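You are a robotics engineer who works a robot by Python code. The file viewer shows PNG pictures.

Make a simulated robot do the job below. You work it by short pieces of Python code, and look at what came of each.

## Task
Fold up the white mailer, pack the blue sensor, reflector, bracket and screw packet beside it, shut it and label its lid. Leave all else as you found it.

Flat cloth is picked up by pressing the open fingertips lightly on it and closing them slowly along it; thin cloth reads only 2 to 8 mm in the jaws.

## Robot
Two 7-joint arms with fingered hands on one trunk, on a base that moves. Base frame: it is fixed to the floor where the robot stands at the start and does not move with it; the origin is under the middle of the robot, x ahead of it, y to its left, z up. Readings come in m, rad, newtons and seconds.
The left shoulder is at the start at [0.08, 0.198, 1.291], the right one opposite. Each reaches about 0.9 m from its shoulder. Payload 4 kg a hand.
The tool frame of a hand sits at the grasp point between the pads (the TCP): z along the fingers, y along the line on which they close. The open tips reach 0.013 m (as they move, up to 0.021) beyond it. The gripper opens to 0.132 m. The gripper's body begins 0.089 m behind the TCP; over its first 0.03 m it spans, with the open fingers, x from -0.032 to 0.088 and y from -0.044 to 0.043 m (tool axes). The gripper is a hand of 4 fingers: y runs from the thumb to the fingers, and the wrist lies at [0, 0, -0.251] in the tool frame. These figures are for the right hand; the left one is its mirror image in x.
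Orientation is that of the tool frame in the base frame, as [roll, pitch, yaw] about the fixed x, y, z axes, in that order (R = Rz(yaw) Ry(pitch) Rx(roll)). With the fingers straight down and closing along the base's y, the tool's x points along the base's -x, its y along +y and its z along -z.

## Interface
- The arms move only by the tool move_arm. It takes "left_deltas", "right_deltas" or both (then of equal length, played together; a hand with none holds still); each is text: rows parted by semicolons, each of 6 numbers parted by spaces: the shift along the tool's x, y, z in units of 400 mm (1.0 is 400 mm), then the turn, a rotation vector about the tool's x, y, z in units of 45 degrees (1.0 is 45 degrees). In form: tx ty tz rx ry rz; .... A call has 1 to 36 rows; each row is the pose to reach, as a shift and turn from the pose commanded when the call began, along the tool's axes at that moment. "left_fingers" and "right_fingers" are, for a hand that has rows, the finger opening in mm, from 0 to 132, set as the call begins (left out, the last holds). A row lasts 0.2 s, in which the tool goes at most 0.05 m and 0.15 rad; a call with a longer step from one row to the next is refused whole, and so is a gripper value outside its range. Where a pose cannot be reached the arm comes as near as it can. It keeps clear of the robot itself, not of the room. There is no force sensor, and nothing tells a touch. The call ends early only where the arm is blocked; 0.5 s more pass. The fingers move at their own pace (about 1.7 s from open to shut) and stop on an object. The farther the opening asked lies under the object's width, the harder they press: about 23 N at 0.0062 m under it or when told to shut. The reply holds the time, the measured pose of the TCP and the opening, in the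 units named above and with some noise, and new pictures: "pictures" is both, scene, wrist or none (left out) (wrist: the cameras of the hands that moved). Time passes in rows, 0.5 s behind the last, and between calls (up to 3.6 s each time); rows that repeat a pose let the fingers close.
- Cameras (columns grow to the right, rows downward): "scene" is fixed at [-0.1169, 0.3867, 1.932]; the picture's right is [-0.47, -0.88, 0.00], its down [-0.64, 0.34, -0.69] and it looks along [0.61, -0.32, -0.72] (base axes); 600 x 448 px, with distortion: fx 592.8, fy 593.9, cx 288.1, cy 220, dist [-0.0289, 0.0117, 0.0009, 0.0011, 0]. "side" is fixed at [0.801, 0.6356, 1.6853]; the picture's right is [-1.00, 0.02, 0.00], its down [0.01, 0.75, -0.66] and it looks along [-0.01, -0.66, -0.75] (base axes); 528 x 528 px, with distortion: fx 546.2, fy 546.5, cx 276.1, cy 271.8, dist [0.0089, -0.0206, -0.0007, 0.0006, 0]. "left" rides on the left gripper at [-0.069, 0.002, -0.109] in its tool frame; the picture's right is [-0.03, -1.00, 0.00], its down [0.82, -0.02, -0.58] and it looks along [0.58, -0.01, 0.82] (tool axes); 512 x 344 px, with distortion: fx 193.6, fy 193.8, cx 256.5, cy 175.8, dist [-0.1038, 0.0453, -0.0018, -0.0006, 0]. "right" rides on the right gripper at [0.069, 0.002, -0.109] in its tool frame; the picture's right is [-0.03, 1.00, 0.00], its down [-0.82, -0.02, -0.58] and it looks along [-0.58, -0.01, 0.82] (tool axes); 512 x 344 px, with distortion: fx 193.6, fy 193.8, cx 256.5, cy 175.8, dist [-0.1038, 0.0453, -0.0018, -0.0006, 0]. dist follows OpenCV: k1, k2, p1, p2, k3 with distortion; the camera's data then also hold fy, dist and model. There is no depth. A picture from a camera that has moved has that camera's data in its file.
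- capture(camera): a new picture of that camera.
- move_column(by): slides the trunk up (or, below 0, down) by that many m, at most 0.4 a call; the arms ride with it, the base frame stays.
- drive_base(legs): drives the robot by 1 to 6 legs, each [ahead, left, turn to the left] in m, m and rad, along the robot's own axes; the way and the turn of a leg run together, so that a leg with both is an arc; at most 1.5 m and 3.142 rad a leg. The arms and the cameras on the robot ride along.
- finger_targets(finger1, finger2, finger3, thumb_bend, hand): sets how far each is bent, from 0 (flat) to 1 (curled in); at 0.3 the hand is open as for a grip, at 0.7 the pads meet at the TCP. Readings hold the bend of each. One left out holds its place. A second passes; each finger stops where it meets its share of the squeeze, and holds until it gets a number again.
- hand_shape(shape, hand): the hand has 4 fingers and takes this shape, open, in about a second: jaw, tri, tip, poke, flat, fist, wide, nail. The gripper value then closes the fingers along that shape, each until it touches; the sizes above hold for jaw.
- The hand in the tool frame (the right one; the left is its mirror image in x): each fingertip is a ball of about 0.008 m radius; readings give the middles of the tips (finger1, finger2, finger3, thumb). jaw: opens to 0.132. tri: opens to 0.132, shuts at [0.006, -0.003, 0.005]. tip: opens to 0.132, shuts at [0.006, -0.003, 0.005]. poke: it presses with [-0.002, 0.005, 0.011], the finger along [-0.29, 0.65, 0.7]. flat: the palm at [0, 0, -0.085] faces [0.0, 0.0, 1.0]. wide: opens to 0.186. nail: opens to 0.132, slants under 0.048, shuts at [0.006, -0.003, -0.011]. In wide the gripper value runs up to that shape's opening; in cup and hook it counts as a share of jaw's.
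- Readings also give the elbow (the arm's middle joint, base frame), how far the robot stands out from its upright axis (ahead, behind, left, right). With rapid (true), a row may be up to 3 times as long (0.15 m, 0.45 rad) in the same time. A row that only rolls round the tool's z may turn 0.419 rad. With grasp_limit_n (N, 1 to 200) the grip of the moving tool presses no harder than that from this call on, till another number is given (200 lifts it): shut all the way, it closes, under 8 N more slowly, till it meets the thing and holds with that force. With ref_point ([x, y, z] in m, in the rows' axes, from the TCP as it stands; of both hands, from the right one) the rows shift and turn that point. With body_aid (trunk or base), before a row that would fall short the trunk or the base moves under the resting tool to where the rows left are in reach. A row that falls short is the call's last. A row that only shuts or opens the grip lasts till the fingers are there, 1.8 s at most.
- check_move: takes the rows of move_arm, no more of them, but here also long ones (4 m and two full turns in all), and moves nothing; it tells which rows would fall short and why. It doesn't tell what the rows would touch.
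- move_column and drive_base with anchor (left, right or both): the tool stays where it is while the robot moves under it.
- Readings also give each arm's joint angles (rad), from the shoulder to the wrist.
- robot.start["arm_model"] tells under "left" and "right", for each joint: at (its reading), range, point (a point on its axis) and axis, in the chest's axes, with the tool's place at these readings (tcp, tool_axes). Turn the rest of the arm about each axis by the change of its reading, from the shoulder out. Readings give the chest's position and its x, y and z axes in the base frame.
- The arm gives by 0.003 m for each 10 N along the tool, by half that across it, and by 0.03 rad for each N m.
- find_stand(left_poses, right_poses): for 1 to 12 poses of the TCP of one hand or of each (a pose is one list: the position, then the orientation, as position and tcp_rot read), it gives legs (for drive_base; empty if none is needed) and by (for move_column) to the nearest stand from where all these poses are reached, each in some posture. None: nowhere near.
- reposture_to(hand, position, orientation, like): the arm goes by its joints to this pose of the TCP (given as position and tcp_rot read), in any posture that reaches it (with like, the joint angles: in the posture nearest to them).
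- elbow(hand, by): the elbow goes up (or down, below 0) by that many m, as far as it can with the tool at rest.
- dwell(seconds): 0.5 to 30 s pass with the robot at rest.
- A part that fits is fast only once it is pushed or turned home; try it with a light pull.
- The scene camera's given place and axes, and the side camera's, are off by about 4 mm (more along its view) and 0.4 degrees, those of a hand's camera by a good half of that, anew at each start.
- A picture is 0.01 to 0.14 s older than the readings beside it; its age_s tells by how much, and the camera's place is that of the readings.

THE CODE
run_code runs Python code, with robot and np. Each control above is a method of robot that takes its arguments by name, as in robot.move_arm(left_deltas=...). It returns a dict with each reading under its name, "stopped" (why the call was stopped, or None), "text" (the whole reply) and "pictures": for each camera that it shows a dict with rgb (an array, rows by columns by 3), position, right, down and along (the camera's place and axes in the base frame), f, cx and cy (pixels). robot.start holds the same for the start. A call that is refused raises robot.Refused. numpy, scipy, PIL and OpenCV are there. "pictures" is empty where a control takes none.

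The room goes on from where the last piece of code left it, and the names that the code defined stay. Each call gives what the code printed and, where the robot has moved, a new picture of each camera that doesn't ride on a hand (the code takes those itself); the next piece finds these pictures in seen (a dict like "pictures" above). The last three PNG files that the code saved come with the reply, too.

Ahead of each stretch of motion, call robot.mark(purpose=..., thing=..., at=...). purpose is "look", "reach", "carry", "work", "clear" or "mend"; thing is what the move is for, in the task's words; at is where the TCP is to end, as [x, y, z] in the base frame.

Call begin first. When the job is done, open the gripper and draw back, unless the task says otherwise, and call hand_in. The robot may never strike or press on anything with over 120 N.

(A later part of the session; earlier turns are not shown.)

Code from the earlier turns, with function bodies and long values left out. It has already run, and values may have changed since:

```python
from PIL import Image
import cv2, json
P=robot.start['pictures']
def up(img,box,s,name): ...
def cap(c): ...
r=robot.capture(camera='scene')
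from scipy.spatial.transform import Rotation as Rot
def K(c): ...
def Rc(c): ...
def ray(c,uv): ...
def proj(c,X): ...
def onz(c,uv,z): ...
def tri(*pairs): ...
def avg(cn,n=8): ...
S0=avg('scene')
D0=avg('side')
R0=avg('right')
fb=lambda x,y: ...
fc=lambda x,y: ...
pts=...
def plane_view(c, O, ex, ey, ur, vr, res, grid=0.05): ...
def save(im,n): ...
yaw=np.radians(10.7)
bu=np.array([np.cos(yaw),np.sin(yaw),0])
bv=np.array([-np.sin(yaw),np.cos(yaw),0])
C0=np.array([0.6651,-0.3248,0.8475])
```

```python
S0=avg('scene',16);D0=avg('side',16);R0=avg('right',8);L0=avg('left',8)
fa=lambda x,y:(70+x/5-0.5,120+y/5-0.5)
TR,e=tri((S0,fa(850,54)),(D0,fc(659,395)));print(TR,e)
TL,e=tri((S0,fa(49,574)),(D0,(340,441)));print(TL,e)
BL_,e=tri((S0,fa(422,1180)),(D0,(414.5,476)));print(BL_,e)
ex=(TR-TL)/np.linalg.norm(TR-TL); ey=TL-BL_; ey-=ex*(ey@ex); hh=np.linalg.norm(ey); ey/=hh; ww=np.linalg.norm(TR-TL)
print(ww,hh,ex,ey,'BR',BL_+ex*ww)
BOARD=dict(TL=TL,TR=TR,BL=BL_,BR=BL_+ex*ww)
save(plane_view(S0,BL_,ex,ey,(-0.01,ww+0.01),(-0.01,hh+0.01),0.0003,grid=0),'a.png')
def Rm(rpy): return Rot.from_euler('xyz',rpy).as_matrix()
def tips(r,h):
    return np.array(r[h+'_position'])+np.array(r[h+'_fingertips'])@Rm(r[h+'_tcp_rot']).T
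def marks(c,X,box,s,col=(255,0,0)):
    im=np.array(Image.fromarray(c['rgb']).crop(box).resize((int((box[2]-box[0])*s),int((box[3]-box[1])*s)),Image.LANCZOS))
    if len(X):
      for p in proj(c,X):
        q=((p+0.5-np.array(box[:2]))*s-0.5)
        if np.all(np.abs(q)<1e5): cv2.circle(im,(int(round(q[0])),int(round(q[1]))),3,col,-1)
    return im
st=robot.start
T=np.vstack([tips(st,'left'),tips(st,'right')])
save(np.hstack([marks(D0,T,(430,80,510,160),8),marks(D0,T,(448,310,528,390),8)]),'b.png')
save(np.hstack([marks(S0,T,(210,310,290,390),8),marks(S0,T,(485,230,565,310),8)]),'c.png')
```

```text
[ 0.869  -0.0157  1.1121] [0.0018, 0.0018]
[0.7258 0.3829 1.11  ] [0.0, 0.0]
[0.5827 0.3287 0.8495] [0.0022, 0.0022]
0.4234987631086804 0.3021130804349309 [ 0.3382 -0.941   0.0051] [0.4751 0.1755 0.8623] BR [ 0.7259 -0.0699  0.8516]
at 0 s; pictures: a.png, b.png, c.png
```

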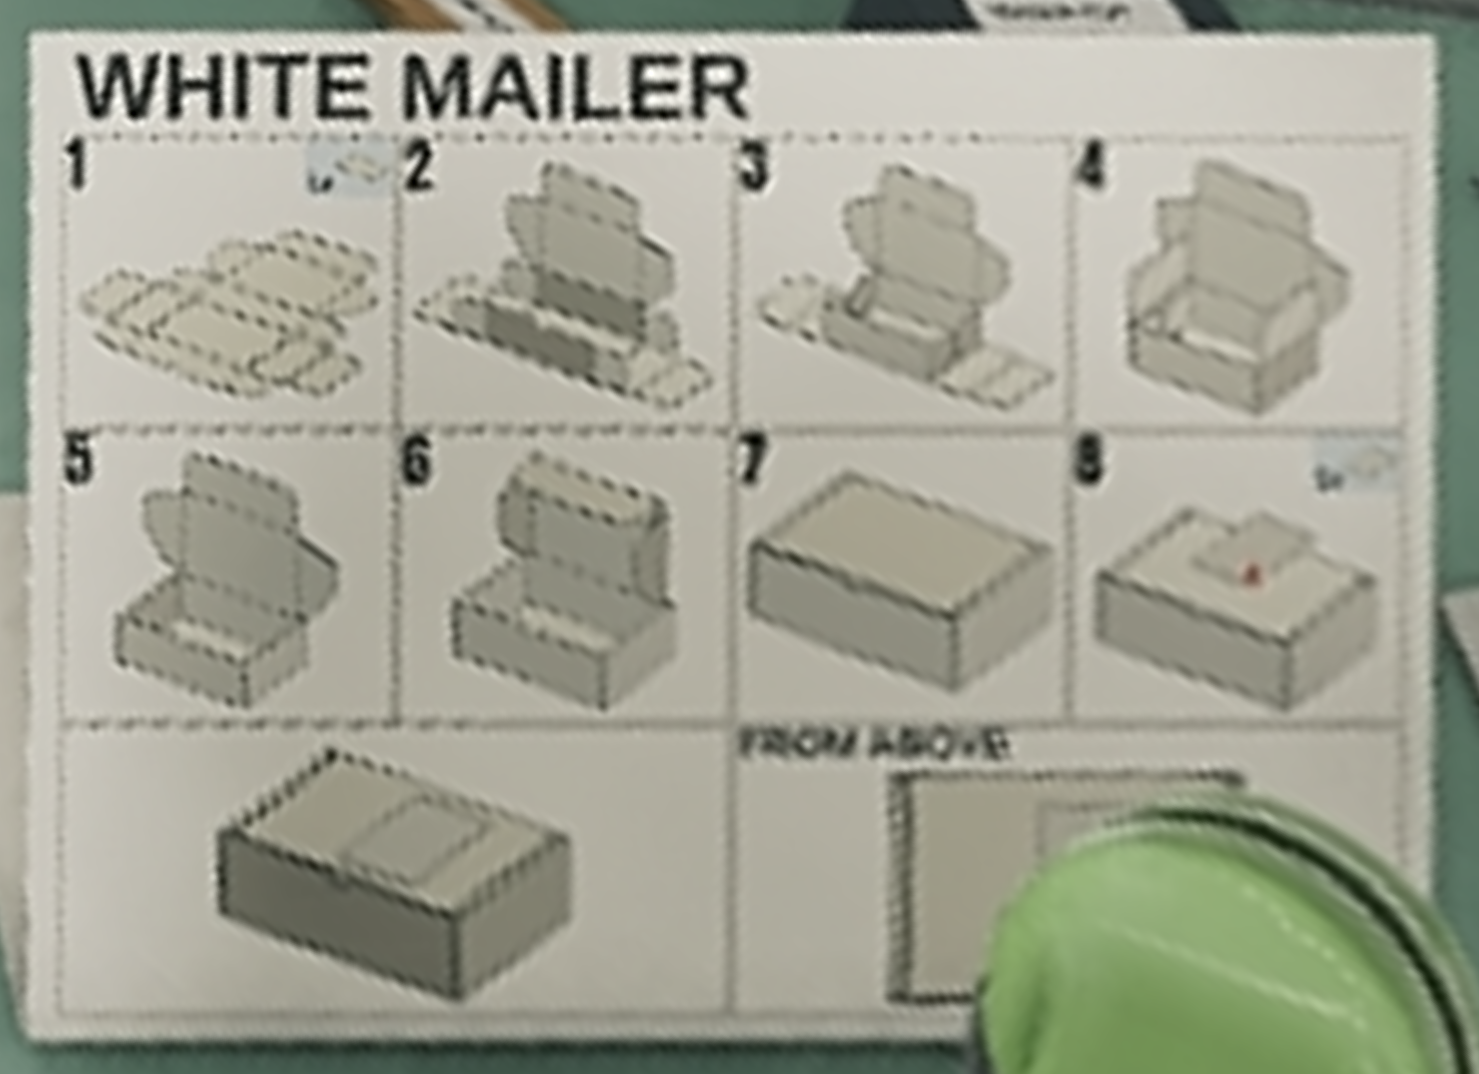

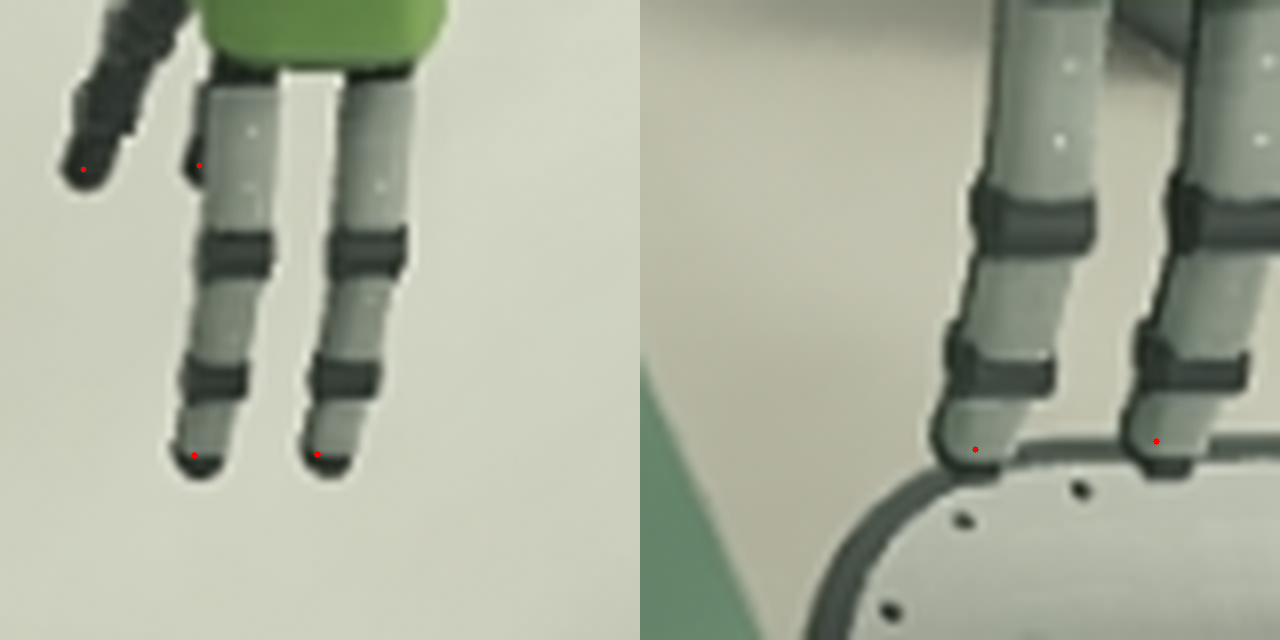

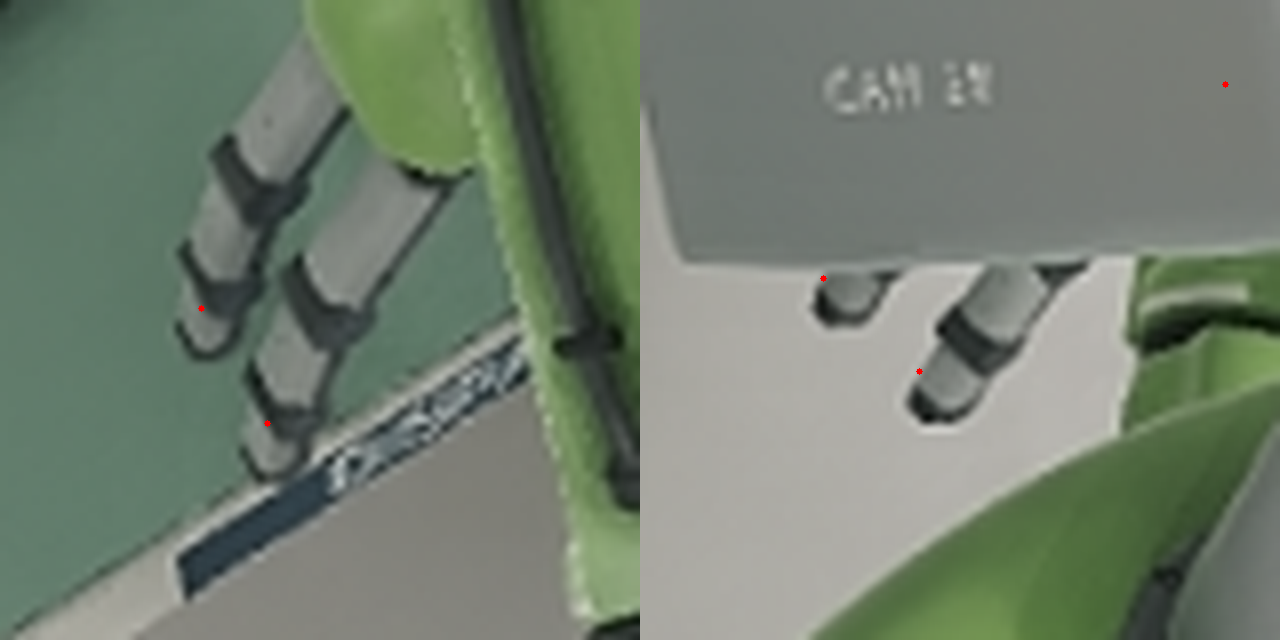

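```python
from scipy.optimize import least_squares
def pv2uv(c,px,py): # from the plane views above
    return proj(c,C0+(-0.35+px*0.0005)*(-bv)+(0.42-py*0.0005)*bu)[0]
feat={ # name: scene, side, right
'sL1':((470,761),(480,758),None),'sL2':((470,922),(480,921),None),
'sR1':((919,763),(931,759),(924,703)),'sR2':((920,924),(932,922),(923,877)),
'notch':((693,1141),(704,1138),(684,1109)),
'earFL':((317,1120),(324,1110),None),
'dustRtip':((1050,295),(1064,290),(1067,221)),
'earBR':((1073,571),(1084,567),(1087,494)),
'xFR':((928,1001),(935,999),(931,958)),'xBR':((928,687),(936,683),(936,625)),
'xFL':((461,998),(471,998),None),'xBL':((461,683),(473,681),None),
'lidR':((912,529),(924,526),(924,458)),
'tuckR':((910,232),(923,227),None),'tuckL':((478,233),(490,226),None),
'inLF':((133,983),(141,981),None),'inRB':((1253,703),(1268,699),(1281,636)),
'outRF':((1088,1003),(1099,1001),(1096,960))}
obs=[]
for k,v in feat.items():
    for cn,c,p in zip(('scene','side','right'),(S0,D0,R0),v):
        if p: obs.append((k,cn,pv2uv(c,*p)))
cr=lambda ox,oy,x,y:np.array([ox+(x+.5)/8-.5,oy+(y+.5)/8-.5])
print(proj(D0,T),proj(S0,T))
tobs=[]
def near(c,uv): return T[np.argmin(np.linalg.norm(proj(c,T)-uv,axis=1))]
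for cn,c,uv in [('side',D0,cr(430,80,87,166)),('side',D0,cr(430,80,198,454)),('side',D0,cr(430,80,327,453)),('side',D0,cr(448,310,331,440)),('side',D0,cr(448,310,521,439)),
  ('scene',S0,cr(210,310,206,331)),('scene',S0,cr(210,310,270,452)),('scene',S0,cr(485,230,203,298)),('scene',S0,cr(485,230,300,394))]:
    tobs.append((cn,near(c,uv),uv))
def adj(c,p):
    c=dict(c); R=Rc(c); c['position']=np.array(c['position'])+R.T@p[:3]; R2=Rot.from_rotvec(p[3:6]).as_matrix()@R
    c['right'],c['down'],c['along']=R2; return c
names=list(feat)
def res(x):
    cs={'scene':adj(S0,x[0:6]),'side':adj(D0,x[6:12]),'right':adj(R0,x[12:18])}
    z=x[18]; XY=x[19:].reshape(-1,2); r=[]
    for k,cn,uv in obs:
        r+=list((proj(cs[cn],[*XY[names.index(k)],z])[0]-uv)/0.4)
    for cn,X,uv in tobs: r+=list((proj(cs[cn],X)[0]-uv)/0.8)
    sg=np.array([.003,.003,.006,.005,.005,.005]); 
    r+=list(x[0:6]/sg)+list(x[6:12]/sg)+list(x[12:18]/(sg*0.6))
    return np.array(r)
x0=np.r_[np.zeros(18),0.85,np.concatenate([onz(D0,[uv for k2,cn,uv in obs if k2==k and cn=='side'][0],0.85)[:2] for k in names])]
sol=least_squares(res,x0,x_scale=0.001); x=sol.x
print(x[:18].reshape(3,6),x[18],sol.cost,len(sol.fun),np.sqrt(np.diag(np.linalg.inv(sol.jac.T@sol.jac)))[:19])
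PT=dict(zip(names,x[19:].reshape(-1,2)))
for k in names: print(k,PT[k])
CAL={'scene':x[0:6],'side':x[6:12],'right':x[12:18],'left':np.zeros(6)}
```

```text
[[489.4379 365.6654]
 [512.0647 364.6475]
 [486.6851 291.2291]
 [465.4566 291.2268]
 [469.2484 136.2708]
 [453.869  136.4918]
 [439.879  100.7469]
 [454.4873 100.235 ]] [[234.6407 348.0761]
 [242.9068 362.3853]
 [311.8459 331.3421]
 [302.9289 317.1709]
 [519.4296 275.8985]
 [507.4702 264.3107]
 [557.7381 240.0161]
 [570.4006 250.6774]]
[[-0.0002  0.0007  0.0059 -0.0049  0.0015 -0.0012]
 [ 0.0002 -0.0008 -0.0035  0.0013  0.0018  0.    ]
 [ 0.0004 -0.0011  0.0056 -0.0028 -0.0035  0.0012]] 0.8524659775901596 20.64483688127654 128 [0.0024 0.0023 0.0025 0.0018 0.0019 0.0017 0.0022 0.0021 0.0027 0.0018 0.0019 0.0016 0.0014 0.0011 0.002  0.002  0.0025 0.0023 0.0011]
sL1 [ 0.6875 -0.2035]
sL2 [ 0.6081 -0.2182]
sR1 [ 0.729  -0.4236]
sR2 [ 0.6494 -0.4385]
notch [ 0.5218 -0.3473]
earFL [ 0.4992 -0.1611]
dustRtip [ 0.9707 -0.4459]
earBR [ 0.8374 -0.4809]
xFR [ 0.6122 -0.4491]
xBR [ 0.7667 -0.4212]
xFL [ 0.5698 -0.2208]
xBL [ 0.7248 -0.1924]
lidR [ 0.8428 -0.4001]
tuckR [ 0.9887 -0.371 ]
tuckL [ 0.9486 -0.1594]
inLF [ 0.547  -0.0586]
inRB [ 0.7898 -0.5826]
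outRF [ 0.6262 -0.5269]
at 0 s; pictures: none, as the robot has not moved
```

```python
S1=adj(S0,CAL['scene']);D1=adj(D0,CAL['side']);R1=adj(R0,CAL['right'])
C0=np.r_[np.mean([PT[k] for k in ('sL1','sL2','sR1','sR2')],0),0.8525]
d=PT['sL1']+PT['sL2']-PT['sR1']-PT['sR2']; yaw=np.arctan2(-d[0],d[1]); print(C0,np.degrees(yaw))
bu=np.array([np.cos(yaw),np.sin(yaw),0]); bv=np.array([-np.sin(yaw),np.cos(yaw),0]); bw=np.array([0,0,1.])
def tob(X): X=np.array(X)-C0; return np.array([X@bu,X@bv,X[...,2]]).T
for k in names: print(k,tob(np.r_[PT[k],0.8525])[:2])
for nm,a,b in [('TR',fa(850,54),fc(659,395)),('TL',fa(49,574),(340,441)),('BL',fa(422,1180),(414.5,476)),('tcorner',fb(422,56),fc(100,241))]:
    X,e=tri((S1,a),(D1,b)); print(nm,X,tob(X),e); BOARD[nm]=X
BOARD['BR']=BOARD['BL']+BOARD['TR']-BOARD['TL']; print('BR',tob(BOARD['BR']))
fr=lambda x,y:(x/2.5-.3,y/2.5-.3)
for p in [(415,0),(500,270),(585,530),(630,297),(1190,205),(680,515),(870,495)]: X=onz(R1,fr(*p),0); print('floor',X,tob(X))
for p in [(815,40),(850,62),(1000,60),(1165,0)]: X=onz(R1,fr(*p),0.15); print('base',X)
print('front right corner',tob(onz(D1,fc(1158,131),0.85)),tob(onz(D1,fc(1490,900),0.85)),tob(onz(D1,(490,527),0.85)))
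save(plane_view(D1,C0-[0,0,0.0025],-bv,bu,(-0.85,0.35),(-0.2,0.7),0.001),'a.png')
save(plane_view(S1,C0-[0,0,0.0025],-bv,bu,(-0.85,0.35),(-0.2,0.7),0.001),'b.png')
AM=robot.start['arm_model']
def fk(h,q,full=False):
    m=AM[h]; R=np.eye(3); t=np.zeros(3); pts=[];axs=[]
    for i in range(7):
        a=np.array(m['axis'][i]);a=a/np.linalg.norm(a);p=np.array(m['point'][i])
        pts.append(R@p+t);axs.append(R@a)
        Ri=Rot.from_rotvec(a*(q[i]-m['at'][i])).as_matrix()
        t=t+R@(p-Ri@p); R=R@Ri
    p=R@np.array(m['tcp'])+t; Rt=R@np.array(m['tool_axes']).T
    return (p,Rt,np.array(pts),np.array(axs)) if full else (p,Rt)
print(fk('right',st['right_joint angles']))
```

```text
[ 0.6685 -0.321   0.8525] 10.64370880520815
sL1 [0.0404 0.1119]
sL2 [-0.0404  0.1121]
sR1 [ 0.0405 -0.112 ]
sR2 [-0.0405 -0.112 ]
notch [-0.1491  0.0013]
earFL [-0.1369  0.1883]
dustRtip [ 0.2739 -0.1786]
earBR [ 0.1364 -0.1884]
xFR [-0.079  -0.1155]
xBR [ 0.078  -0.1167]
xFL [-0.0785  0.1167]
xBL [0.079 0.116]
lidR [ 0.1567 -0.11  ]
tuckR [ 0.3054 -0.1083]
tuckL [0.3051 0.1071]
inLF [-0.071   0.2803]
inRB [ 0.0709 -0.2795]
outRF [-0.0796 -0.1946]
TR [ 0.8711 -0.0145  1.1156] [0.2557 0.2638 0.2631] [0.0001, 0.0001]
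TL [0.7276 0.3831 1.1137] [0.1881 0.6811 0.2612] [0.0023, 0.0023]
BL [0.5857 0.3296 0.8554] [0.0388 0.6547 0.0029] [0.0005, 0.0005]
tcorner [ 1.2581 -0.4723  0.8455] [ 0.5515 -0.2576 -0.007 ] [0.0001, 0.0001]
BR [0.1064 0.2374 0.0048]
floor [ 0.1196 -0.8579  0.    ] [-0.6386 -0.4263 -0.8525]
floor [ 0.5731 -0.7939  0.    ] [-0.1811 -0.4472 -0.8525]
floor [ 1.3633 -0.6788  0.    ] [ 0.6167 -0.48   -0.8525]
floor [ 0.6417 -0.5145  0.    ] [-0.0621 -0.1852 -0.8525]
floor [0.467  0.6498 0.    ] [-0.0187  0.9912 -0.8525]
floor [ 1.3065 -0.3881  0.    ] [ 0.6146 -0.1838 -0.8525]
floor [1.2457 0.178  0.    ] [ 0.6594  0.3837 -0.8525]
base [ 0.2002 -0.2192  0.15  ]
base [ 0.227  -0.1606  0.15  ]
base [0.2288 0.0696 0.15  ]
base [0.1845 0.263  0.15  ]
front right corner [-0.123  -0.2284 -0.0025] [-0.0988  0.3919 -0.0025] [-0.0428  0.7455 -0.0025]
(array([ 0.3531, -0.4821, -0.3381]), array([[-1.    ,  0.0002,  0.0017],
       [ 0.0002,  1.    , -0.0003],
       [-0.0017, -0.0003, -1.    ]]))
at 0 s; pictures: a.png, b.png
```

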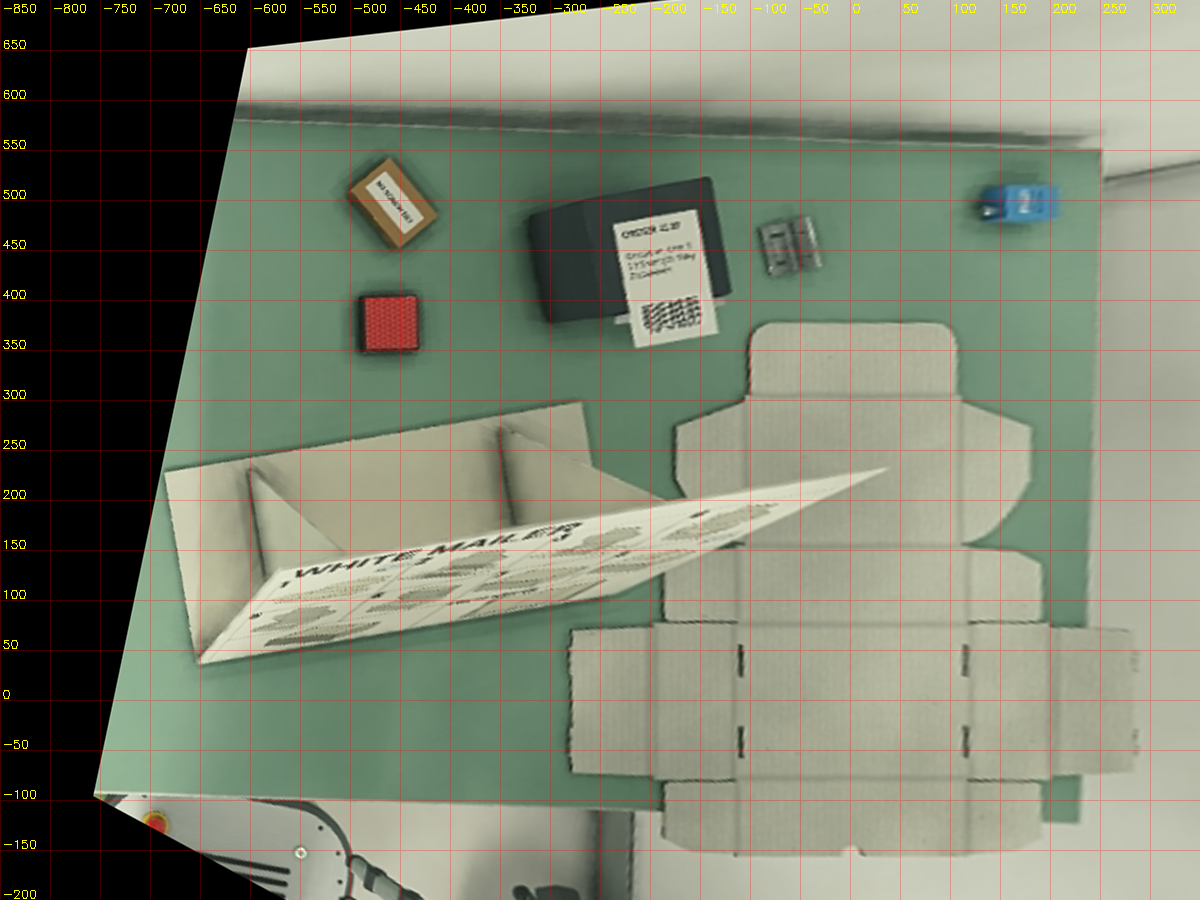

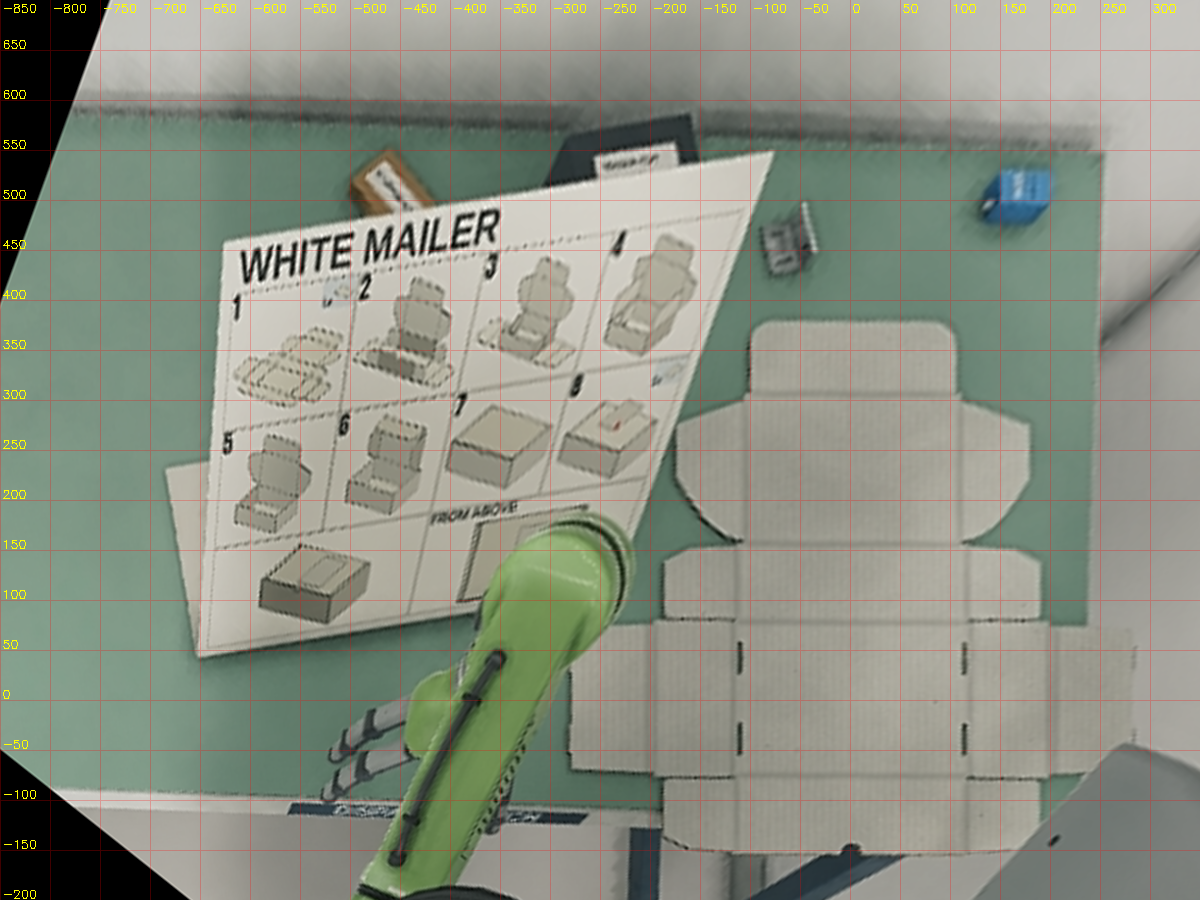

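```python
TB=np.array([bu,bv,bw]).T   # T frame axes in base; origin C0 (blank top)
def Tw(p): return C0+TB@np.array(p,float)
def Rz(a): return Rot.from_euler('z',a,degrees=True).as_matrix()
def Ry(a): return Rot.from_euler('y',a,degrees=True).as_matrix()
def Rx(a): return Rot.from_euler('x',a,degrees=True).as_matrix()
def unit(v): v=np.array(v,float); return v/np.linalg.norm(v)
def ZX(z,x):
    z=unit(z);x=np.array(x,float);x=unit(x-z*(x@z));return np.array([x,np.cross(z,x),z]).T
def ZY(z,y):
    z=unit(z);y=np.array(y,float);y=unit(y-z*(y@z));return np.array([np.cross(y,z),y,z]).T
def ik(h,p,R,q0,it=60):
    lim=np.array(AM[h]['range']); q=np.array(q0,float)
    for i in range(it):
        pc,Rc_,pts,axs=fk(h,q,True)
        e=np.r_[p-pc,0.25*Rot.from_matrix(R@Rc_.T).as_rotvec()]
        if np.linalg.norm(e)<1e-4: break
        J=np.vstack([np.cross(axs,pc-pts).T,0.25*axs.T])
        for k in range(3):
            dq=J.T@np.linalg.solve(J@J.T+1e-4*np.eye(6),e)
            bad=((q<=lim[:,0]+0.021)&(dq<0))|((q>=lim[:,1]-0.021)&(dq>0))
            if not bad.any(): break
            J[:,bad]=0
        dq*=min(1,0.3/np.abs(dq).max().clip(1e-9))
        q=np.clip(q+dq,lim[:,0]+0.02,lim[:,1]-0.02)
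    return q,np.linalg.norm(e)
def interp(a,b,n):
    (p0,R0_),(p1,R1_)=a,b; rv=Rot.from_matrix(R0_.T@R1_).as_rotvec()
    return [(p0+(p1-p0)*s,R0_@Rot.from_rotvec(rv*s).as_matrix()) for s in np.arange(1,n+1)/n]
def simpath(h,path,stand,q0,verbose=True,every=1):
    # path in T frame; stand=(u,v,heading deg in T,chest z)
    Rb=Rz(stand[2]); ob=np.array([stand[0],stand[1],stand[3]-C0[2]]); q=q0; worst=0
    for i,(p,R) in enumerate(path):
        q,e=ik(h,Rb.T@(p-ob),Rb.T@R,q); worst=max(worst,e)
        pts=fk(h,q,True)[2]@Rb.T+ob
        if verbose and (i%every==0 or i==len(path)-1): print(i,np.round(p,3),'e%.4f'%e,np.round(q,2),'elb',np.round(pts[3],2),'wr',np.round(pts[5],2))
    return q,worst
HW=0.0775; TH=0.0025
def frontgrip(th,diag=0,r=0.045,v0=0.02):
    # pose in box frame of left hand gripping the front wall folded by th
    Rw=Ry(th); hinge=np.array([-HW,0,-TH/2])
    R0_=Rz(diag)@ZX([1,0,0],[0,-1,0])
    return hinge+Rw@np.array([-r,v0,0]),Rw@R0_
def boxpose(pR,c,a): return np.array([c[0],c[1],0])+Rz(a)@pR[0],Rz(a)@pR[1]
for stand in [(-0.58,0.0,0,1.36),(-0.56,-0.05,0,1.38)]:
    Rb=Rz(stand[2]); ob=np.array([stand[0],stand[1],stand[3]-C0[2]])
    p,R=fk('left',st['left_joint angles']); a=(Rb@p+ob,Rb@R)
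    g=frontgrip(0); pre=(g[0]-[0.08,0,0],g[1])
    path=interp(a,pre,10)+[frontgrip(t) for t in range(0,131,10)]+[frontgrip(t) for t in (110,90)]+[boxpose(frontgrip(90),(-0.03,-0.03+0.06*s),-90*s) for s in np.linspace(0,1,7)]
    simpath('left',path,stand,st['left_joint angles'],every=2); print()
```

```text
0 [-0.146  0.11   0.153] e0.0000 [-0.18 -0.53  1.26  1.42  2.1   2.68 -2.35] elb [-0.45  0.19  0.26] wr [-0.18  0.14  0.4 ]
2 [-0.159  0.09   0.119] e0.0000 [-0.16 -0.51  0.61  2.06  2.64  2.09 -1.67] elb [-0.53  0.2   0.2 ] wr [-0.26  0.16  0.34]
4 [-0.171  0.07   0.085] e0.0113 [-0.35 -0.39 -0.21  2.5   2.84  1.26 -0.91] elb [-0.62  0.24  0.19] wr [-0.34  0.14  0.26]
6 [-0.184  0.05   0.05 ] e0.0000 [-0.68 -0.51 -0.27  2.25  2.2   0.56  0.45] elb [-0.64  0.31  0.22] wr [-0.4   0.12  0.15]
8 [-0.196  0.03   0.016] e0.0000 [-1.18 -0.31 -0.31  1.83  1.17  1.24  1.46] elb [-0.55  0.31  0.19] wr [-0.44  0.06  0.05]
10 [-0.122  0.02  -0.001] e0.0000 [-0.95 -0.05 -0.33  1.47  0.92  1.21  1.8 ] elb [-0.52  0.23  0.17] wr [-0.37  0.02 -0.  ]
12 [-0.12   0.02   0.014] e0.0000 [-0.89 -0.18 -0.25  1.87  1.64  1.04  1.17] elb [-0.54  0.25  0.17] wr [-0.36  0.02  0.1 ]
14 [-0.112  0.02   0.028] e0.0000 [-0.74 -0.15 -0.15  2.05  2.16  1.31  0.46] elb [-0.53  0.23  0.17] wr [-0.3   0.02  0.19]
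16 [-0.1    0.02   0.038] e0.0000 [-0.57  0.02 -0.06  2.    2.29  1.84 -0.06] elb [-0.47  0.18  0.17] wr [-0.23  0.02  0.26]
18 [-0.085  0.02   0.043] e0.0000 [-0.45  0.27 -0.01  1.75  2.18  2.36 -0.46] elb [-0.39  0.15  0.19] wr [-0.13  0.02  0.29]
20 [-0.07   0.02   0.043] e0.0000 [-0.36  0.56 -0.03  1.33  2.04  2.72 -0.78] elb [-0.31  0.13  0.24] wr [-0.03  0.02  0.29]
22 [-0.055  0.02   0.038] e0.0027 [-0.3   1.17 -0.21  0.33  2.5   2.23 -0.5 ] elb [-0.2   0.11  0.38] wr [0.07 0.02 0.26]
24 [-0.062  0.02   0.041] e0.0000 [-0.33  0.56  0.41  0.64  2.25  2.53 -0.65] elb [-0.27  0.12  0.3 ] wr [0.02 0.02 0.28]
26 [-0.108 -0.01   0.044] e0.0000 [-0.49  0.06  0.63  1.2   2.22  2.42 -0.44] elb [-0.37  0.13  0.23] wr [-0.11 -0.01  0.3 ]
28 [-0.087  0.046  0.044] e0.0000 [-0.35 -0.    0.74  1.13  2.24  2.38 -1.07] elb [-0.37  0.15  0.24] wr [-0.09  0.05  0.3 ]
30 [-0.051  0.087  0.044] e0.0000 [-0.24  0.06  0.77  0.98  2.3   2.3  -1.64] elb [-0.35  0.16  0.25] wr [-0.05  0.09  0.3 ]
32 [-0.01   0.108  0.044] e0.0000 [-0.18  0.21  0.74  0.8   2.38  2.18 -2.15] elb [-0.31  0.16  0.28] wr [-0.01  0.11  0.3 ]

0 [-0.128  0.065  0.171] e0.0000 [-0.17 -0.54  1.26  1.43  2.11  2.68 -2.36] elb [-0.43  0.14  0.28] wr [-0.16  0.09  0.42]
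2 [-0.145  0.055  0.133] e0.0000 [-0.1  -0.54  0.6   2.08  2.68  2.07 -1.72] elb [-0.52  0.15  0.22] wr [-0.25  0.12  0.35]
4 [-0.161  0.045  0.095] e0.0226 [-0.32 -0.45 -0.21  2.51  2.84  1.22 -0.92] elb [-0.62  0.19  0.22] wr [-0.33  0.1   0.27]
6 [-0.178  0.035  0.056] e0.0001 [-0.48 -0.59 -0.27  2.24  2.44  0.32  0.28] elb [-0.66  0.24  0.25] wr [-0.4   0.1   0.16]
8 [-0.194  0.025  0.018] e0.0000 [-1.18 -0.42 -0.29  1.8   1.1   1.25  1.59] elb [-0.54  0.29  0.22] wr [-0.44  0.05  0.05]
10 [-0.122  0.02  -0.001] e0.0000 [-0.87 -0.16 -0.3   1.45  0.82  1.18  1.95] elb [-0.53  0.2   0.2 ] wr [-0.37  0.02 -0.  ]
12 [-0.12   0.02   0.014] e0.0000 [-0.8  -0.32 -0.22  1.88  1.6   0.9   1.31] elb [-0.56  0.23  0.21] wr [-0.36  0.02  0.1 ]
14 [-0.112  0.02   0.028] e0.0000 [-0.63 -0.32 -0.11  2.07  2.26  1.14  0.48] elb [-0.55  0.2   0.2 ] wr [-0.3   0.02  0.19]
16 [-0.1    0.02   0.038] e0.0000 [-0.46 -0.15  0.01  2.04  2.39  1.72 -0.08] elb [-0.49  0.15  0.19] wr [-0.23  0.02  0.26]
18 [-0.085  0.02   0.043] e0.0000 [-0.35  0.09  0.09  1.8   2.25  2.29 -0.51] elb [-0.41  0.12  0.2 ] wr [-0.13  0.02  0.29]
20 [-0.07   0.02   0.043] e0.0000 [-0.27  0.36  0.12  1.37  2.02  2.73 -0.88] elb [-0.32  0.1   0.24] wr [-0.03  0.02  0.29]
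22 [-0.055  0.02   0.038] e0.0000 [-0.23  0.87 -0.15  0.76  2.16  2.65 -0.86] elb [-0.22  0.09  0.32] wr [0.07 0.02 0.26]
24 [-0.062  0.02   0.041] e0.0382 [-0.25  1.42 -0.43  0.05  2.66  1.8  -0.34] elb [-0.17  0.07  0.44] wr [0.07 0.01 0.26]
26 [-0.108 -0.01   0.044] e0.1194 [-0.4   1.4  -0.43  0.05  2.66  1.62 -0.08] elb [-0.18  0.02  0.43] wr [ 0.04 -0.07  0.24]
28 [-0.087  0.046  0.044] e0.1186 [-0.25  1.4  -0.43  0.05  2.66  1.62 -0.75] elb [-0.17  0.07  0.43] wr [0.07 0.01 0.24]
30 [-0.051  0.087  0.044] e0.1015 [-0.14  1.42 -0.43  0.05  2.67  1.58 -1.37] elb [-0.16  0.1   0.44] wr [0.08 0.07 0.25]
32 [-0.01   0.108  0.044] e0.0765 [-0.09  1.44 -0.43  0.05  2.7   1.52 -1.93] elb [-0.16  0.12  0.45] wr [0.09 0.1  0.27]
at 0 s; pictures: none, as the robot has not moved
```

```python
from scipy.spatial.transform import Slerp
LAST={'r':robot.start}
def meas(h,r=None):
    r=r or LAST['r']; return np.array(r[h+'_position'],float),Rm(r[h+'_tcp_rot'])
CMD={h:meas(h) for h in ('left','right')}
def W(pR): return Tw(pR[0]),TB@pR[1]          # T -> base
def Tof(pR): return TB.T@(pR[0]-C0),TB.T@pR[1] # base -> T
def ang(Ra,Rb): return np.linalg.norm(Rot.from_matrix(Ra.T@Rb).as_rotvec())
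def dense(via,smooth=0):
    out=[via[0]]
    for a,b in zip(via[:-1],via[1:]):
        n=max(1,int(max(np.linalg.norm(b[0]-a[0])/0.004,ang(a[1],b[1])/0.012))); out+=interp(a,b,n)
    if smooth and len(out)>4:
        Ps=np.array([o[0] for o in out]); Q=Rot.from_matrix([o[1] for o in out]).as_quat()
        for i in range(1,len(Q)):
            if Q[i]@Q[i-1]<0: Q[i]*=-1
        P2=Ps.copy();Q2=Q.copy()
        for i in range(len(out)):
            k=min(smooth,i,len(out)-1-i); P2[i]=Ps[i-k:i+k+1].mean(0); Q2[i]=Q[i-k:i+k+1].mean(0)
        out=list(zip(P2,Rot.from_quat(Q2).as_matrix()))
    return out
def rows(via,vp=0.035,vr=0.12,n=None,smooth=0,ease=True):
    d=dense(via,smooth)
    s=np.r_[0,np.cumsum([max(np.linalg.norm(b[0]-a[0])/vp,ang(a[1],b[1])/vr,1e-9) for a,b in zip(d[:-1],d[1:])])]
    if n is None: n=max(1,int(np.ceil(s[-1]+(1.6 if ease else 0))))
    w=np.ones(n)
    if ease and n>=4: w[0]=0.5;w[-1]=0.3;w[-2]=0.6
    t=np.cumsum(w)/w.sum()*s[-1]; out=[]
    for x in t:
        i=min(np.searchsorted(s,x-1e-12),len(d)-1); i=max(i,1); f=np.clip((x-s[i-1])/(s[i]-s[i-1]),0,1)
        a,b=d[i-1],d[i]; out.append((a[0]+(b[0]-a[0])*f,a[1]@Rot.from_rotvec(Rot.from_matrix(a[1].T@b[1]).as_rotvec()*f).as_matrix()))
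    return out
def txt(h,path):
    p0,R0_=CMD[h]; return '; '.join(' '.join('%.5f'%v for v in np.r_[R0_.T@(p-p0)/0.4,Rot.from_matrix(R0_.T@R).as_rotvec()/(np.pi/4)]) for p,R in path)
def cur(h): return Tof(CMD[h])
def report(hs=('left','right')):
    r=LAST['r']
    for h in hs:
        p,R=Tof(meas(h)); pc,Rc_=cur(h)
        print(h,'T',np.round(p,4),'err mm',np.round((p-pc)*1000,1),'deg',np.round(np.degrees(Rot.from_matrix(R@Rc_.T).as_rotvec()),1),'open',r[h+'_opening'],'q',r[h+'_joint angles'])
def mv(L=None,R=None,lf=None,rf=None,show=True,**kw):
    paths={h:[W(x) for x in p] for h,p in (('left',L),('right',R)) if p is not None}
    n=max(len(p) for p in paths.values())
    for h in paths: paths[h]+=[paths[h][-1]]*(n-len(paths[h]))
    nch=int(np.ceil(n/36)); sz=int(np.ceil(n/nch))
    for k in range(0,n,sz):
        a=dict(kw)
        for h in paths: a[h+'_deltas']=txt(h,paths[h][k:k+sz])
        if k==0:
            if lf is not None: a['left_fingers']=lf
            if rf is not None: a['right_fingers']=rf
        r=robot.move_arm(**a); LAST['r']=r
        for h in paths: CMD[h]=paths[h][k:k+sz][-1]
        extra=[l for l in r['text'].split('\n') if l.split(':')[0] not in robot.start]
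        if extra: print('TEXT',extra)
        if r['stopped']:
            print('STOPPED',r['stopped']); report(paths)
            for h in paths: CMD[h]=meas(h)
            return r
    if show: print('rows',n,'clock',r['clock']); report(paths)
    return r
def chk(L=None,R=None):
    a={h+'_deltas':txt(h,[W(x) for x in p]) for h,p in (('left',L),('right',R)) if p is not None}
    return robot.check_move(**a)['text']
def sync(*hs):
    for h in hs: CMD[h]=meas(h)
def standnow():
    r=LAST['r']; c=np.array(r['chest position']); t=TB.T@(c-C0); return (t[0],t[1],np.degrees(r['robot x, y, heading'][2]-yaw),c[2])
def dirv(az,pitch): # az: deg left of +u, pitch: deg down
    a,p=np.radians([az,pitch]); return np.array([np.cos(a)*np.cos(p),np.sin(a)*np.cos(p),-np.sin(p)])
def camup(h,az,pitch,roll=0):
    z=dirv(az,pitch); upv=dirv(az,pitch-90); return ZX(z,upv if h=='right' else -upv)@Rz(roll)
CLOSED=np.array([[0.018,0.008,0.005],[-0.018,0.008,0.005],[-0.018,-0.008,0.005],[0.018,-0.008,0.005]])
def pushpose(R,hinge,rad,nout,axis,rmax,along,tipsl=CLOSED,gap=0.0):
    # tips touch the panel's outer face; outermost tip at radius rmax; TCP at 'along' on the crease axis
    t=tipsl@R.T
    return hinge+rad*(rmax-(t@rad).max())+nout*(0.008+TH/2+gap-(t@nout).min())+axis*along,R
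def fpush(th,gap=0.0):
    R=camup('right',25,np.interp(th,[0,40,125,150],[-3,8,35,48]))
    return pushpose(R,np.array([-HW,0,-TH/2]),Ry(th)@[-1,0,0],Ry(th)@[0,0,-1],np.array([0,1.,0]),0.066,-0.03,gap=gap)
stand=(-0.62,-0.03,0,1.2894)
def rob2T(pR,stand): Rb=Rz(stand[2]); return Rb@pR[0]+[stand[0],stand[1],stand[3]-C0[2]],Rb@pR[1]
def T2rob(pR,stand): Rb=Rz(stand[2]); return Rb.T@(pR[0]-[stand[0],stand[1],stand[3]-C0[2]]),Rb.T@pR[1]
RLh=ZX([0,0,-1],[0,-1,0])
a=rob2T(fk('right',st['right_joint angles']),stand)
g=fpush(0,0.012); preR=(g[0]+[-0.07,-0.03,0.0],g[1])
q,_=simpath('right',rows([a,preR])+[fpush(t) for t in range(0,131,10)],stand,st['right_joint angles'],every=3)
a=rob2T(fk('left',st['left_joint angles']),stand)
hold=(np.array([0.03,0.03,0.019]),RLh)
q,_=simpath('left',rows([a,hold])+[boxpose(hold,(-0.03,-0.03+0.06*s),-90*s) for s in np.linspace(0,1,7)],stand,st['left_joint angles'],every=3)
print(standnow())
```

```text
0 [-0.266 -0.503  0.096] e0.0000 [ 0.8  -0.37  1.53  0.85  1.9   2.83 -0.44] elb [-0.47 -0.3   0.25] wr [-0.26 -0.51  0.35]
3 [-0.259 -0.447  0.079] e0.0080 [ 0.8  -0.38  1.64  0.59  2.08  2.84 -0.14] elb [-0.47 -0.3   0.26] wr [-0.25 -0.52  0.31]
6 [-0.253 -0.392  0.062] e0.0094 [ 0.81 -0.41  1.64  0.49  2.31  2.84  0.16] elb [-0.47 -0.3   0.26] wr [-0.26 -0.52  0.27]
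9 [-0.246 -0.336  0.044] e0.0000 [ 0.83 -0.51  1.57  0.56  2.57  2.84  0.47] elb [-0.49 -0.29  0.24] wr [-0.28 -0.51  0.22]
12 [-0.24  -0.28   0.027] e0.0049 [ 0.83 -0.5   1.09  1.08  2.84  2.84  0.85] elb [-0.51 -0.26  0.17] wr [-0.31 -0.48  0.16]
15 [-0.233 -0.225  0.01 ] e0.0799 [ 0.88 -0.66  1.21  0.96  2.84  2.84  0.95] elb [-0.53 -0.24  0.18] wr [-0.34 -0.47  0.13]
18 [-0.227 -0.169 -0.007] e0.1375 [ 1.34 -1.13  1.53  0.67  2.84  2.84  0.66] elb [-0.55 -0.17  0.22] wr [-0.5  -0.42  0.05]
21 [-0.22  -0.114 -0.024] e0.1957 [ 1.67 -1.13  1.22  1.    2.84  2.84  0.69] elb [-0.53 -0.13  0.2 ] wr [-0.56 -0.38  0.03]
24 [-0.214 -0.066 -0.039] e0.0862 [ 1.85 -1.13  0.44  1.35  2.84  2.84  0.81] elb [-0.48 -0.    0.21] wr [-0.52 -0.16 -0.05]
27 [-0.145 -0.03  -0.018] e0.1450 [ 1.85 -1.13  0.16  1.62  2.84  2.84  0.82] elb [-0.47  0.03  0.24] wr [-0.51 -0.12 -0.02]
30 [-0.14  -0.03   0.014] e0.1531 [ 1.85 -1.13 -0.08  1.99  2.84  2.84  0.92] elb [-0.46  0.06  0.27] wr [-0.51 -0.12  0.03]
33 [-0.121 -0.03   0.04 ] e0.1803 [ 1.85 -1.13 -0.25  2.26  2.84  2.84  1.  ] elb [-0.46  0.07  0.3 ] wr [-0.51 -0.13  0.08]
36 [-0.09  -0.03   0.052] e0.2224 [ 1.85 -1.13 -0.32  2.4   2.84  2.84  1.05] elb [-0.46  0.08  0.31] wr [-0.52 -0.14  0.1 ]
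39 [-0.061 -0.03   0.046] e0.2680 [ 1.85 -1.13 -0.32  2.46  2.82  2.84  1.09] elb [-0.46  0.08  0.31] wr [-0.52 -0.15  0.12]
0 [-0.172  0.088  0.097] e0.0000 [-0.21 -0.46  1.55  0.96  1.9   2.8  -2.54] elb [-0.45  0.15  0.24] wr [-0.17  0.09  0.35]
3 [-0.125  0.074  0.079] e0.0000 [-0.22 -0.15  1.22  0.98  1.9   2.81 -2.18] elb [-0.41  0.14  0.22] wr [-0.13  0.07  0.33]
6 [-0.078  0.061  0.061] e0.0000 [-0.23  0.16  0.83  1.04  1.95  2.75 -1.77] elb [-0.36  0.13  0.21] wr [-0.08  0.06  0.31]
9 [-0.031  0.048  0.043] e0.0000 [-0.23  0.46  0.43  1.07  2.1   2.57 -1.27] elb [-0.32  0.12  0.21] wr [-0.03  0.05  0.29]
12 [0.016 0.034 0.024] e0.0000 [-0.24  0.76  0.12  0.93  2.31  2.28 -0.7 ] elb [-0.28  0.11  0.24] wr [0.02 0.03 0.28]
15 [0.    0.    0.019] e0.0001 [-0.3   0.73  0.12  0.97  2.3   2.3  -0.54] elb [-0.29  0.09  0.23] wr [-0.   -0.    0.27]
18 [ 0.012 -0.     0.019] e0.0000 [-0.3   0.78  0.14  0.86  2.35  2.22 -1.28] elb [-0.28  0.09  0.24] wr [ 0.01 -0.    0.27]
21 [0.    0.    0.019] e0.0000 [-0.3   0.68  0.26  0.86  2.32  2.26 -2.09] elb [-0.29  0.09  0.24] wr [-0.   -0.    0.27]
(np.float64(-0.5957739946693298), np.float64(0.43742875900795414), np.float64(-10.41452568715582), np.float64(1.2894))
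at 0 s; pictures: none, as the robot has not moved
```

```python
rng=np.random.default_rng(0)
def margin(h,q): lim=np.array(AM[h]['range']); return np.minimum(q-lim[:,0],lim[:,1]-q)
def ikall(h,pR,stand,n=40):
    p,R=T2rob(pR,stand); lim=np.array(AM[h]['range']); best={}
    for i in range(n):
        q,e=ik(h,p,R,rng.uniform(lim[:,0],lim[:,1])*0.9)
        if e<1e-3:
            k=(q[5]>0,q[4]>0,abs(q[0])<1.6); m=margin(h,q); sc=np.sum(-1/(m+0.1))
            if k not in best or sc>best[k][0]: best[k]=(sc,q)
    return [v[1] for v in sorted(best.values(),key=lambda v:-v[0])]
for s in ikall('right',preR,stand): print(np.round(s,2))
qpre=[s for s in ikall('right',preR,stand) if s[5]<0][0]
q,_=simpath('right',[preR]+[fpush(t) for t in range(0,131,10)],stand,qpre,every=2)
# back ear pinch, box frame
def backgrip(th,diag=20):
    Rw=Ry(-th); hinge=np.array([HW,0,-TH/2])
    R0_=Rz(diag)@ZX([0,1,0],[1,0,0])
    return hinge+Rw@np.array([0.045,-0.155,0]),Rw@R0_
path=rows([fpush(100),boxpose(backgrip(0),(-0.06,0.04),-90)])+[boxpose(backgrip(t),(-0.015,0.04),-90) for t in range(0,131,10)]
q,_=simpath('right',path,stand,q,every=3)
```

```text
[-0.55 -0.56  0.1   1.51  0.03  0.67  1.22]
[-0.55 -0.88  0.82  0.98 -0.05  0.83  1.22]
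[-0.55 -0.56  0.11  1.5  -2.77 -0.67 -1.57]
0 [-0.214 -0.06  -0.041] e0.0000 [-0.55 -0.79  0.61  1.15 -2.76 -0.77 -1.52] elb [-0.64 -0.29  0.15] wr [-0.44 -0.17 -0.05]
2 [-0.145 -0.03  -0.018] e0.0001 [-0.49 -0.91  1.37  0.43 -2.84 -0.79 -1.44] elb [-0.56 -0.24  0.2 ] wr [-0.37 -0.14 -0.02]
4 [-0.144 -0.03   0.003] e0.0018 [-0.5  -1.09  1.64  0.4  -2.84 -0.63 -1.52] elb [-0.57 -0.24  0.24] wr [-0.37 -0.13  0.03]
6 [-0.135 -0.03   0.023] e0.0001 [-0.47 -1.03  1.21  1.1  -2.78 -0.11 -1.87] elb [-0.61 -0.26  0.19] wr [-0.36 -0.13  0.07]
8 [-0.121 -0.03   0.04 ] e0.0029 [-0.42 -1.13  1.46  1.02 -2.84  0.09 -1.92] elb [-0.6  -0.25  0.22] wr [-0.34 -0.13  0.11]
10 [-0.101 -0.03   0.05 ] e0.0081 [-0.37 -1.13  1.62  0.91 -2.84  0.29 -2.03] elb [-0.58 -0.24  0.23] wr [-0.3  -0.14  0.15]
12 [-0.079 -0.03   0.051] e0.0179 [-0.3  -1.02  1.64  0.85 -2.84  0.5  -2.15] elb [-0.56 -0.23  0.23] wr [-0.27 -0.14  0.17]
14 [-0.061 -0.03   0.046] e0.0328 [-0.25 -0.88  1.64  0.74 -2.84  0.67 -2.25] elb [-0.53 -0.22  0.23] wr [-0.24 -0.15  0.18]
0 [-0.094 -0.032  0.05 ] e0.0090 [-0.34 -1.13  1.64  0.92 -2.84  0.37 -2.02] elb [-0.58 -0.24  0.24] wr [-0.3  -0.14  0.16]
3 [-0.12  -0.043  0.039] e0.0001 [-0.33 -1.1   1.38  1.14 -2.55  0.29 -1.95] elb [-0.61 -0.25  0.21] wr [-0.33 -0.15  0.13]
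6 [-0.146 -0.054  0.028] e0.0001 [-0.3  -0.97  0.94  1.43 -2.06  0.24 -2.08] elb [-0.64 -0.26  0.17] wr [-0.36 -0.17  0.09]
9 [-0.172 -0.065  0.017] e0.0000 [-0.33 -0.66  0.23  1.83 -1.41  0.16 -2.35] elb [-0.67 -0.27  0.14] wr [-0.39 -0.18  0.05]
12 [-0.199 -0.076  0.006] e0.0100 [-0.33 -0.49 -0.21  2.   -0.51  0.27 -2.98] elb [-0.69 -0.28  0.14] wr [-0.42 -0.19  0.02]
15 [-0.215 -0.083 -0.001] e0.0197 [-0.32 -0.52 -0.21  1.95 -0.37  0.4  -2.98] elb [-0.7  -0.28  0.14] wr [-0.44 -0.19  0.  ]
18 [-0.17  -0.08   0.014] e0.0114 [-0.36 -0.44 -0.21  2.07 -0.5   0.03 -2.98] elb [-0.68 -0.28  0.13] wr [-0.4  -0.17  0.05]
21 [-0.17  -0.066  0.033] e0.0001 [-0.66 -0.43 -0.16  2.2  -0.79 -0.6  -2.83] elb [-0.65 -0.31  0.13] wr [-0.41 -0.12  0.1 ]
24 [-0.17  -0.045  0.043] e0.0000 [-0.89 -0.89  0.91  1.55 -0.84 -1.02 -2.98] elb [-0.6  -0.3   0.16] wr [-0.41 -0.06  0.13]
27 [-0.17  -0.022  0.041] e0.0035 [-1.05 -1.01  1.64  0.67 -0.97 -1.33 -2.98] elb [-0.55 -0.24  0.23] wr [-0.41  0.01  0.12]
29 [-0.17  -0.009  0.033] e0.0186 [-1.14 -0.69  1.64  0.19 -0.98 -1.57 -2.98] elb [-0.52 -0.18  0.24] wr [-0.41  0.06  0.08]
at 0 s; pictures: none, as the robot has not moved
```

```python
pr,Rr=meas('right',st)
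def intool(c,uv,pR,xplane):
    o,d=ray(c,uv); o=pR[1].T@(o-pR[0]); d=pR[1].T@d; return o+d*(xplane-o[0])/d[0]
for nm,p,xp in [('PIP',(1045,435),0.030),('DIP',(985,345),0.028),('thDIP',(288,358),0.028),('tip',(938,340),0.018),('thtip',(338,352),0.018),('tip2',(898,460),-0.018),('tip3',(385,470),-0.018),('baseout',(1150,790),0.028),('basein',(870,760),0.028)]:
    print(nm,intool(R0,fr(*p),(pr,Rr),xp))
# side view of right hand in its x-z plane and left hand
save(plane_view(D1,pr+Rr@[0,0.04,0],Rr[:,0],-Rr[:,2],(-0.12,0.12),(-0.04,0.3),0.0004,grid=0.02),'a.png')
up(D0['rgb'],(410,0,528,150),7,'b.png')
up(D0['rgb'],(430,160,528,390),5,'c.png')
```

```text
PIP [ 0.03    0.0585 -0.0538]
DIP [ 0.028   0.0714 -0.0184]
thDIP [ 0.028  -0.0769 -0.0173]
tip [0.018  0.0774 0.0067]
thtip [ 0.018  -0.0828  0.0074]
tip2 [-0.018   0.0745  0.0017]
tip3 [-0.018  -0.079   0.0014]
baseout [ 0.028  0.037 -0.096]
basein [ 0.028   0.0174 -0.0941]
at 0 s; pictures: a.png, b.png, c.png
```

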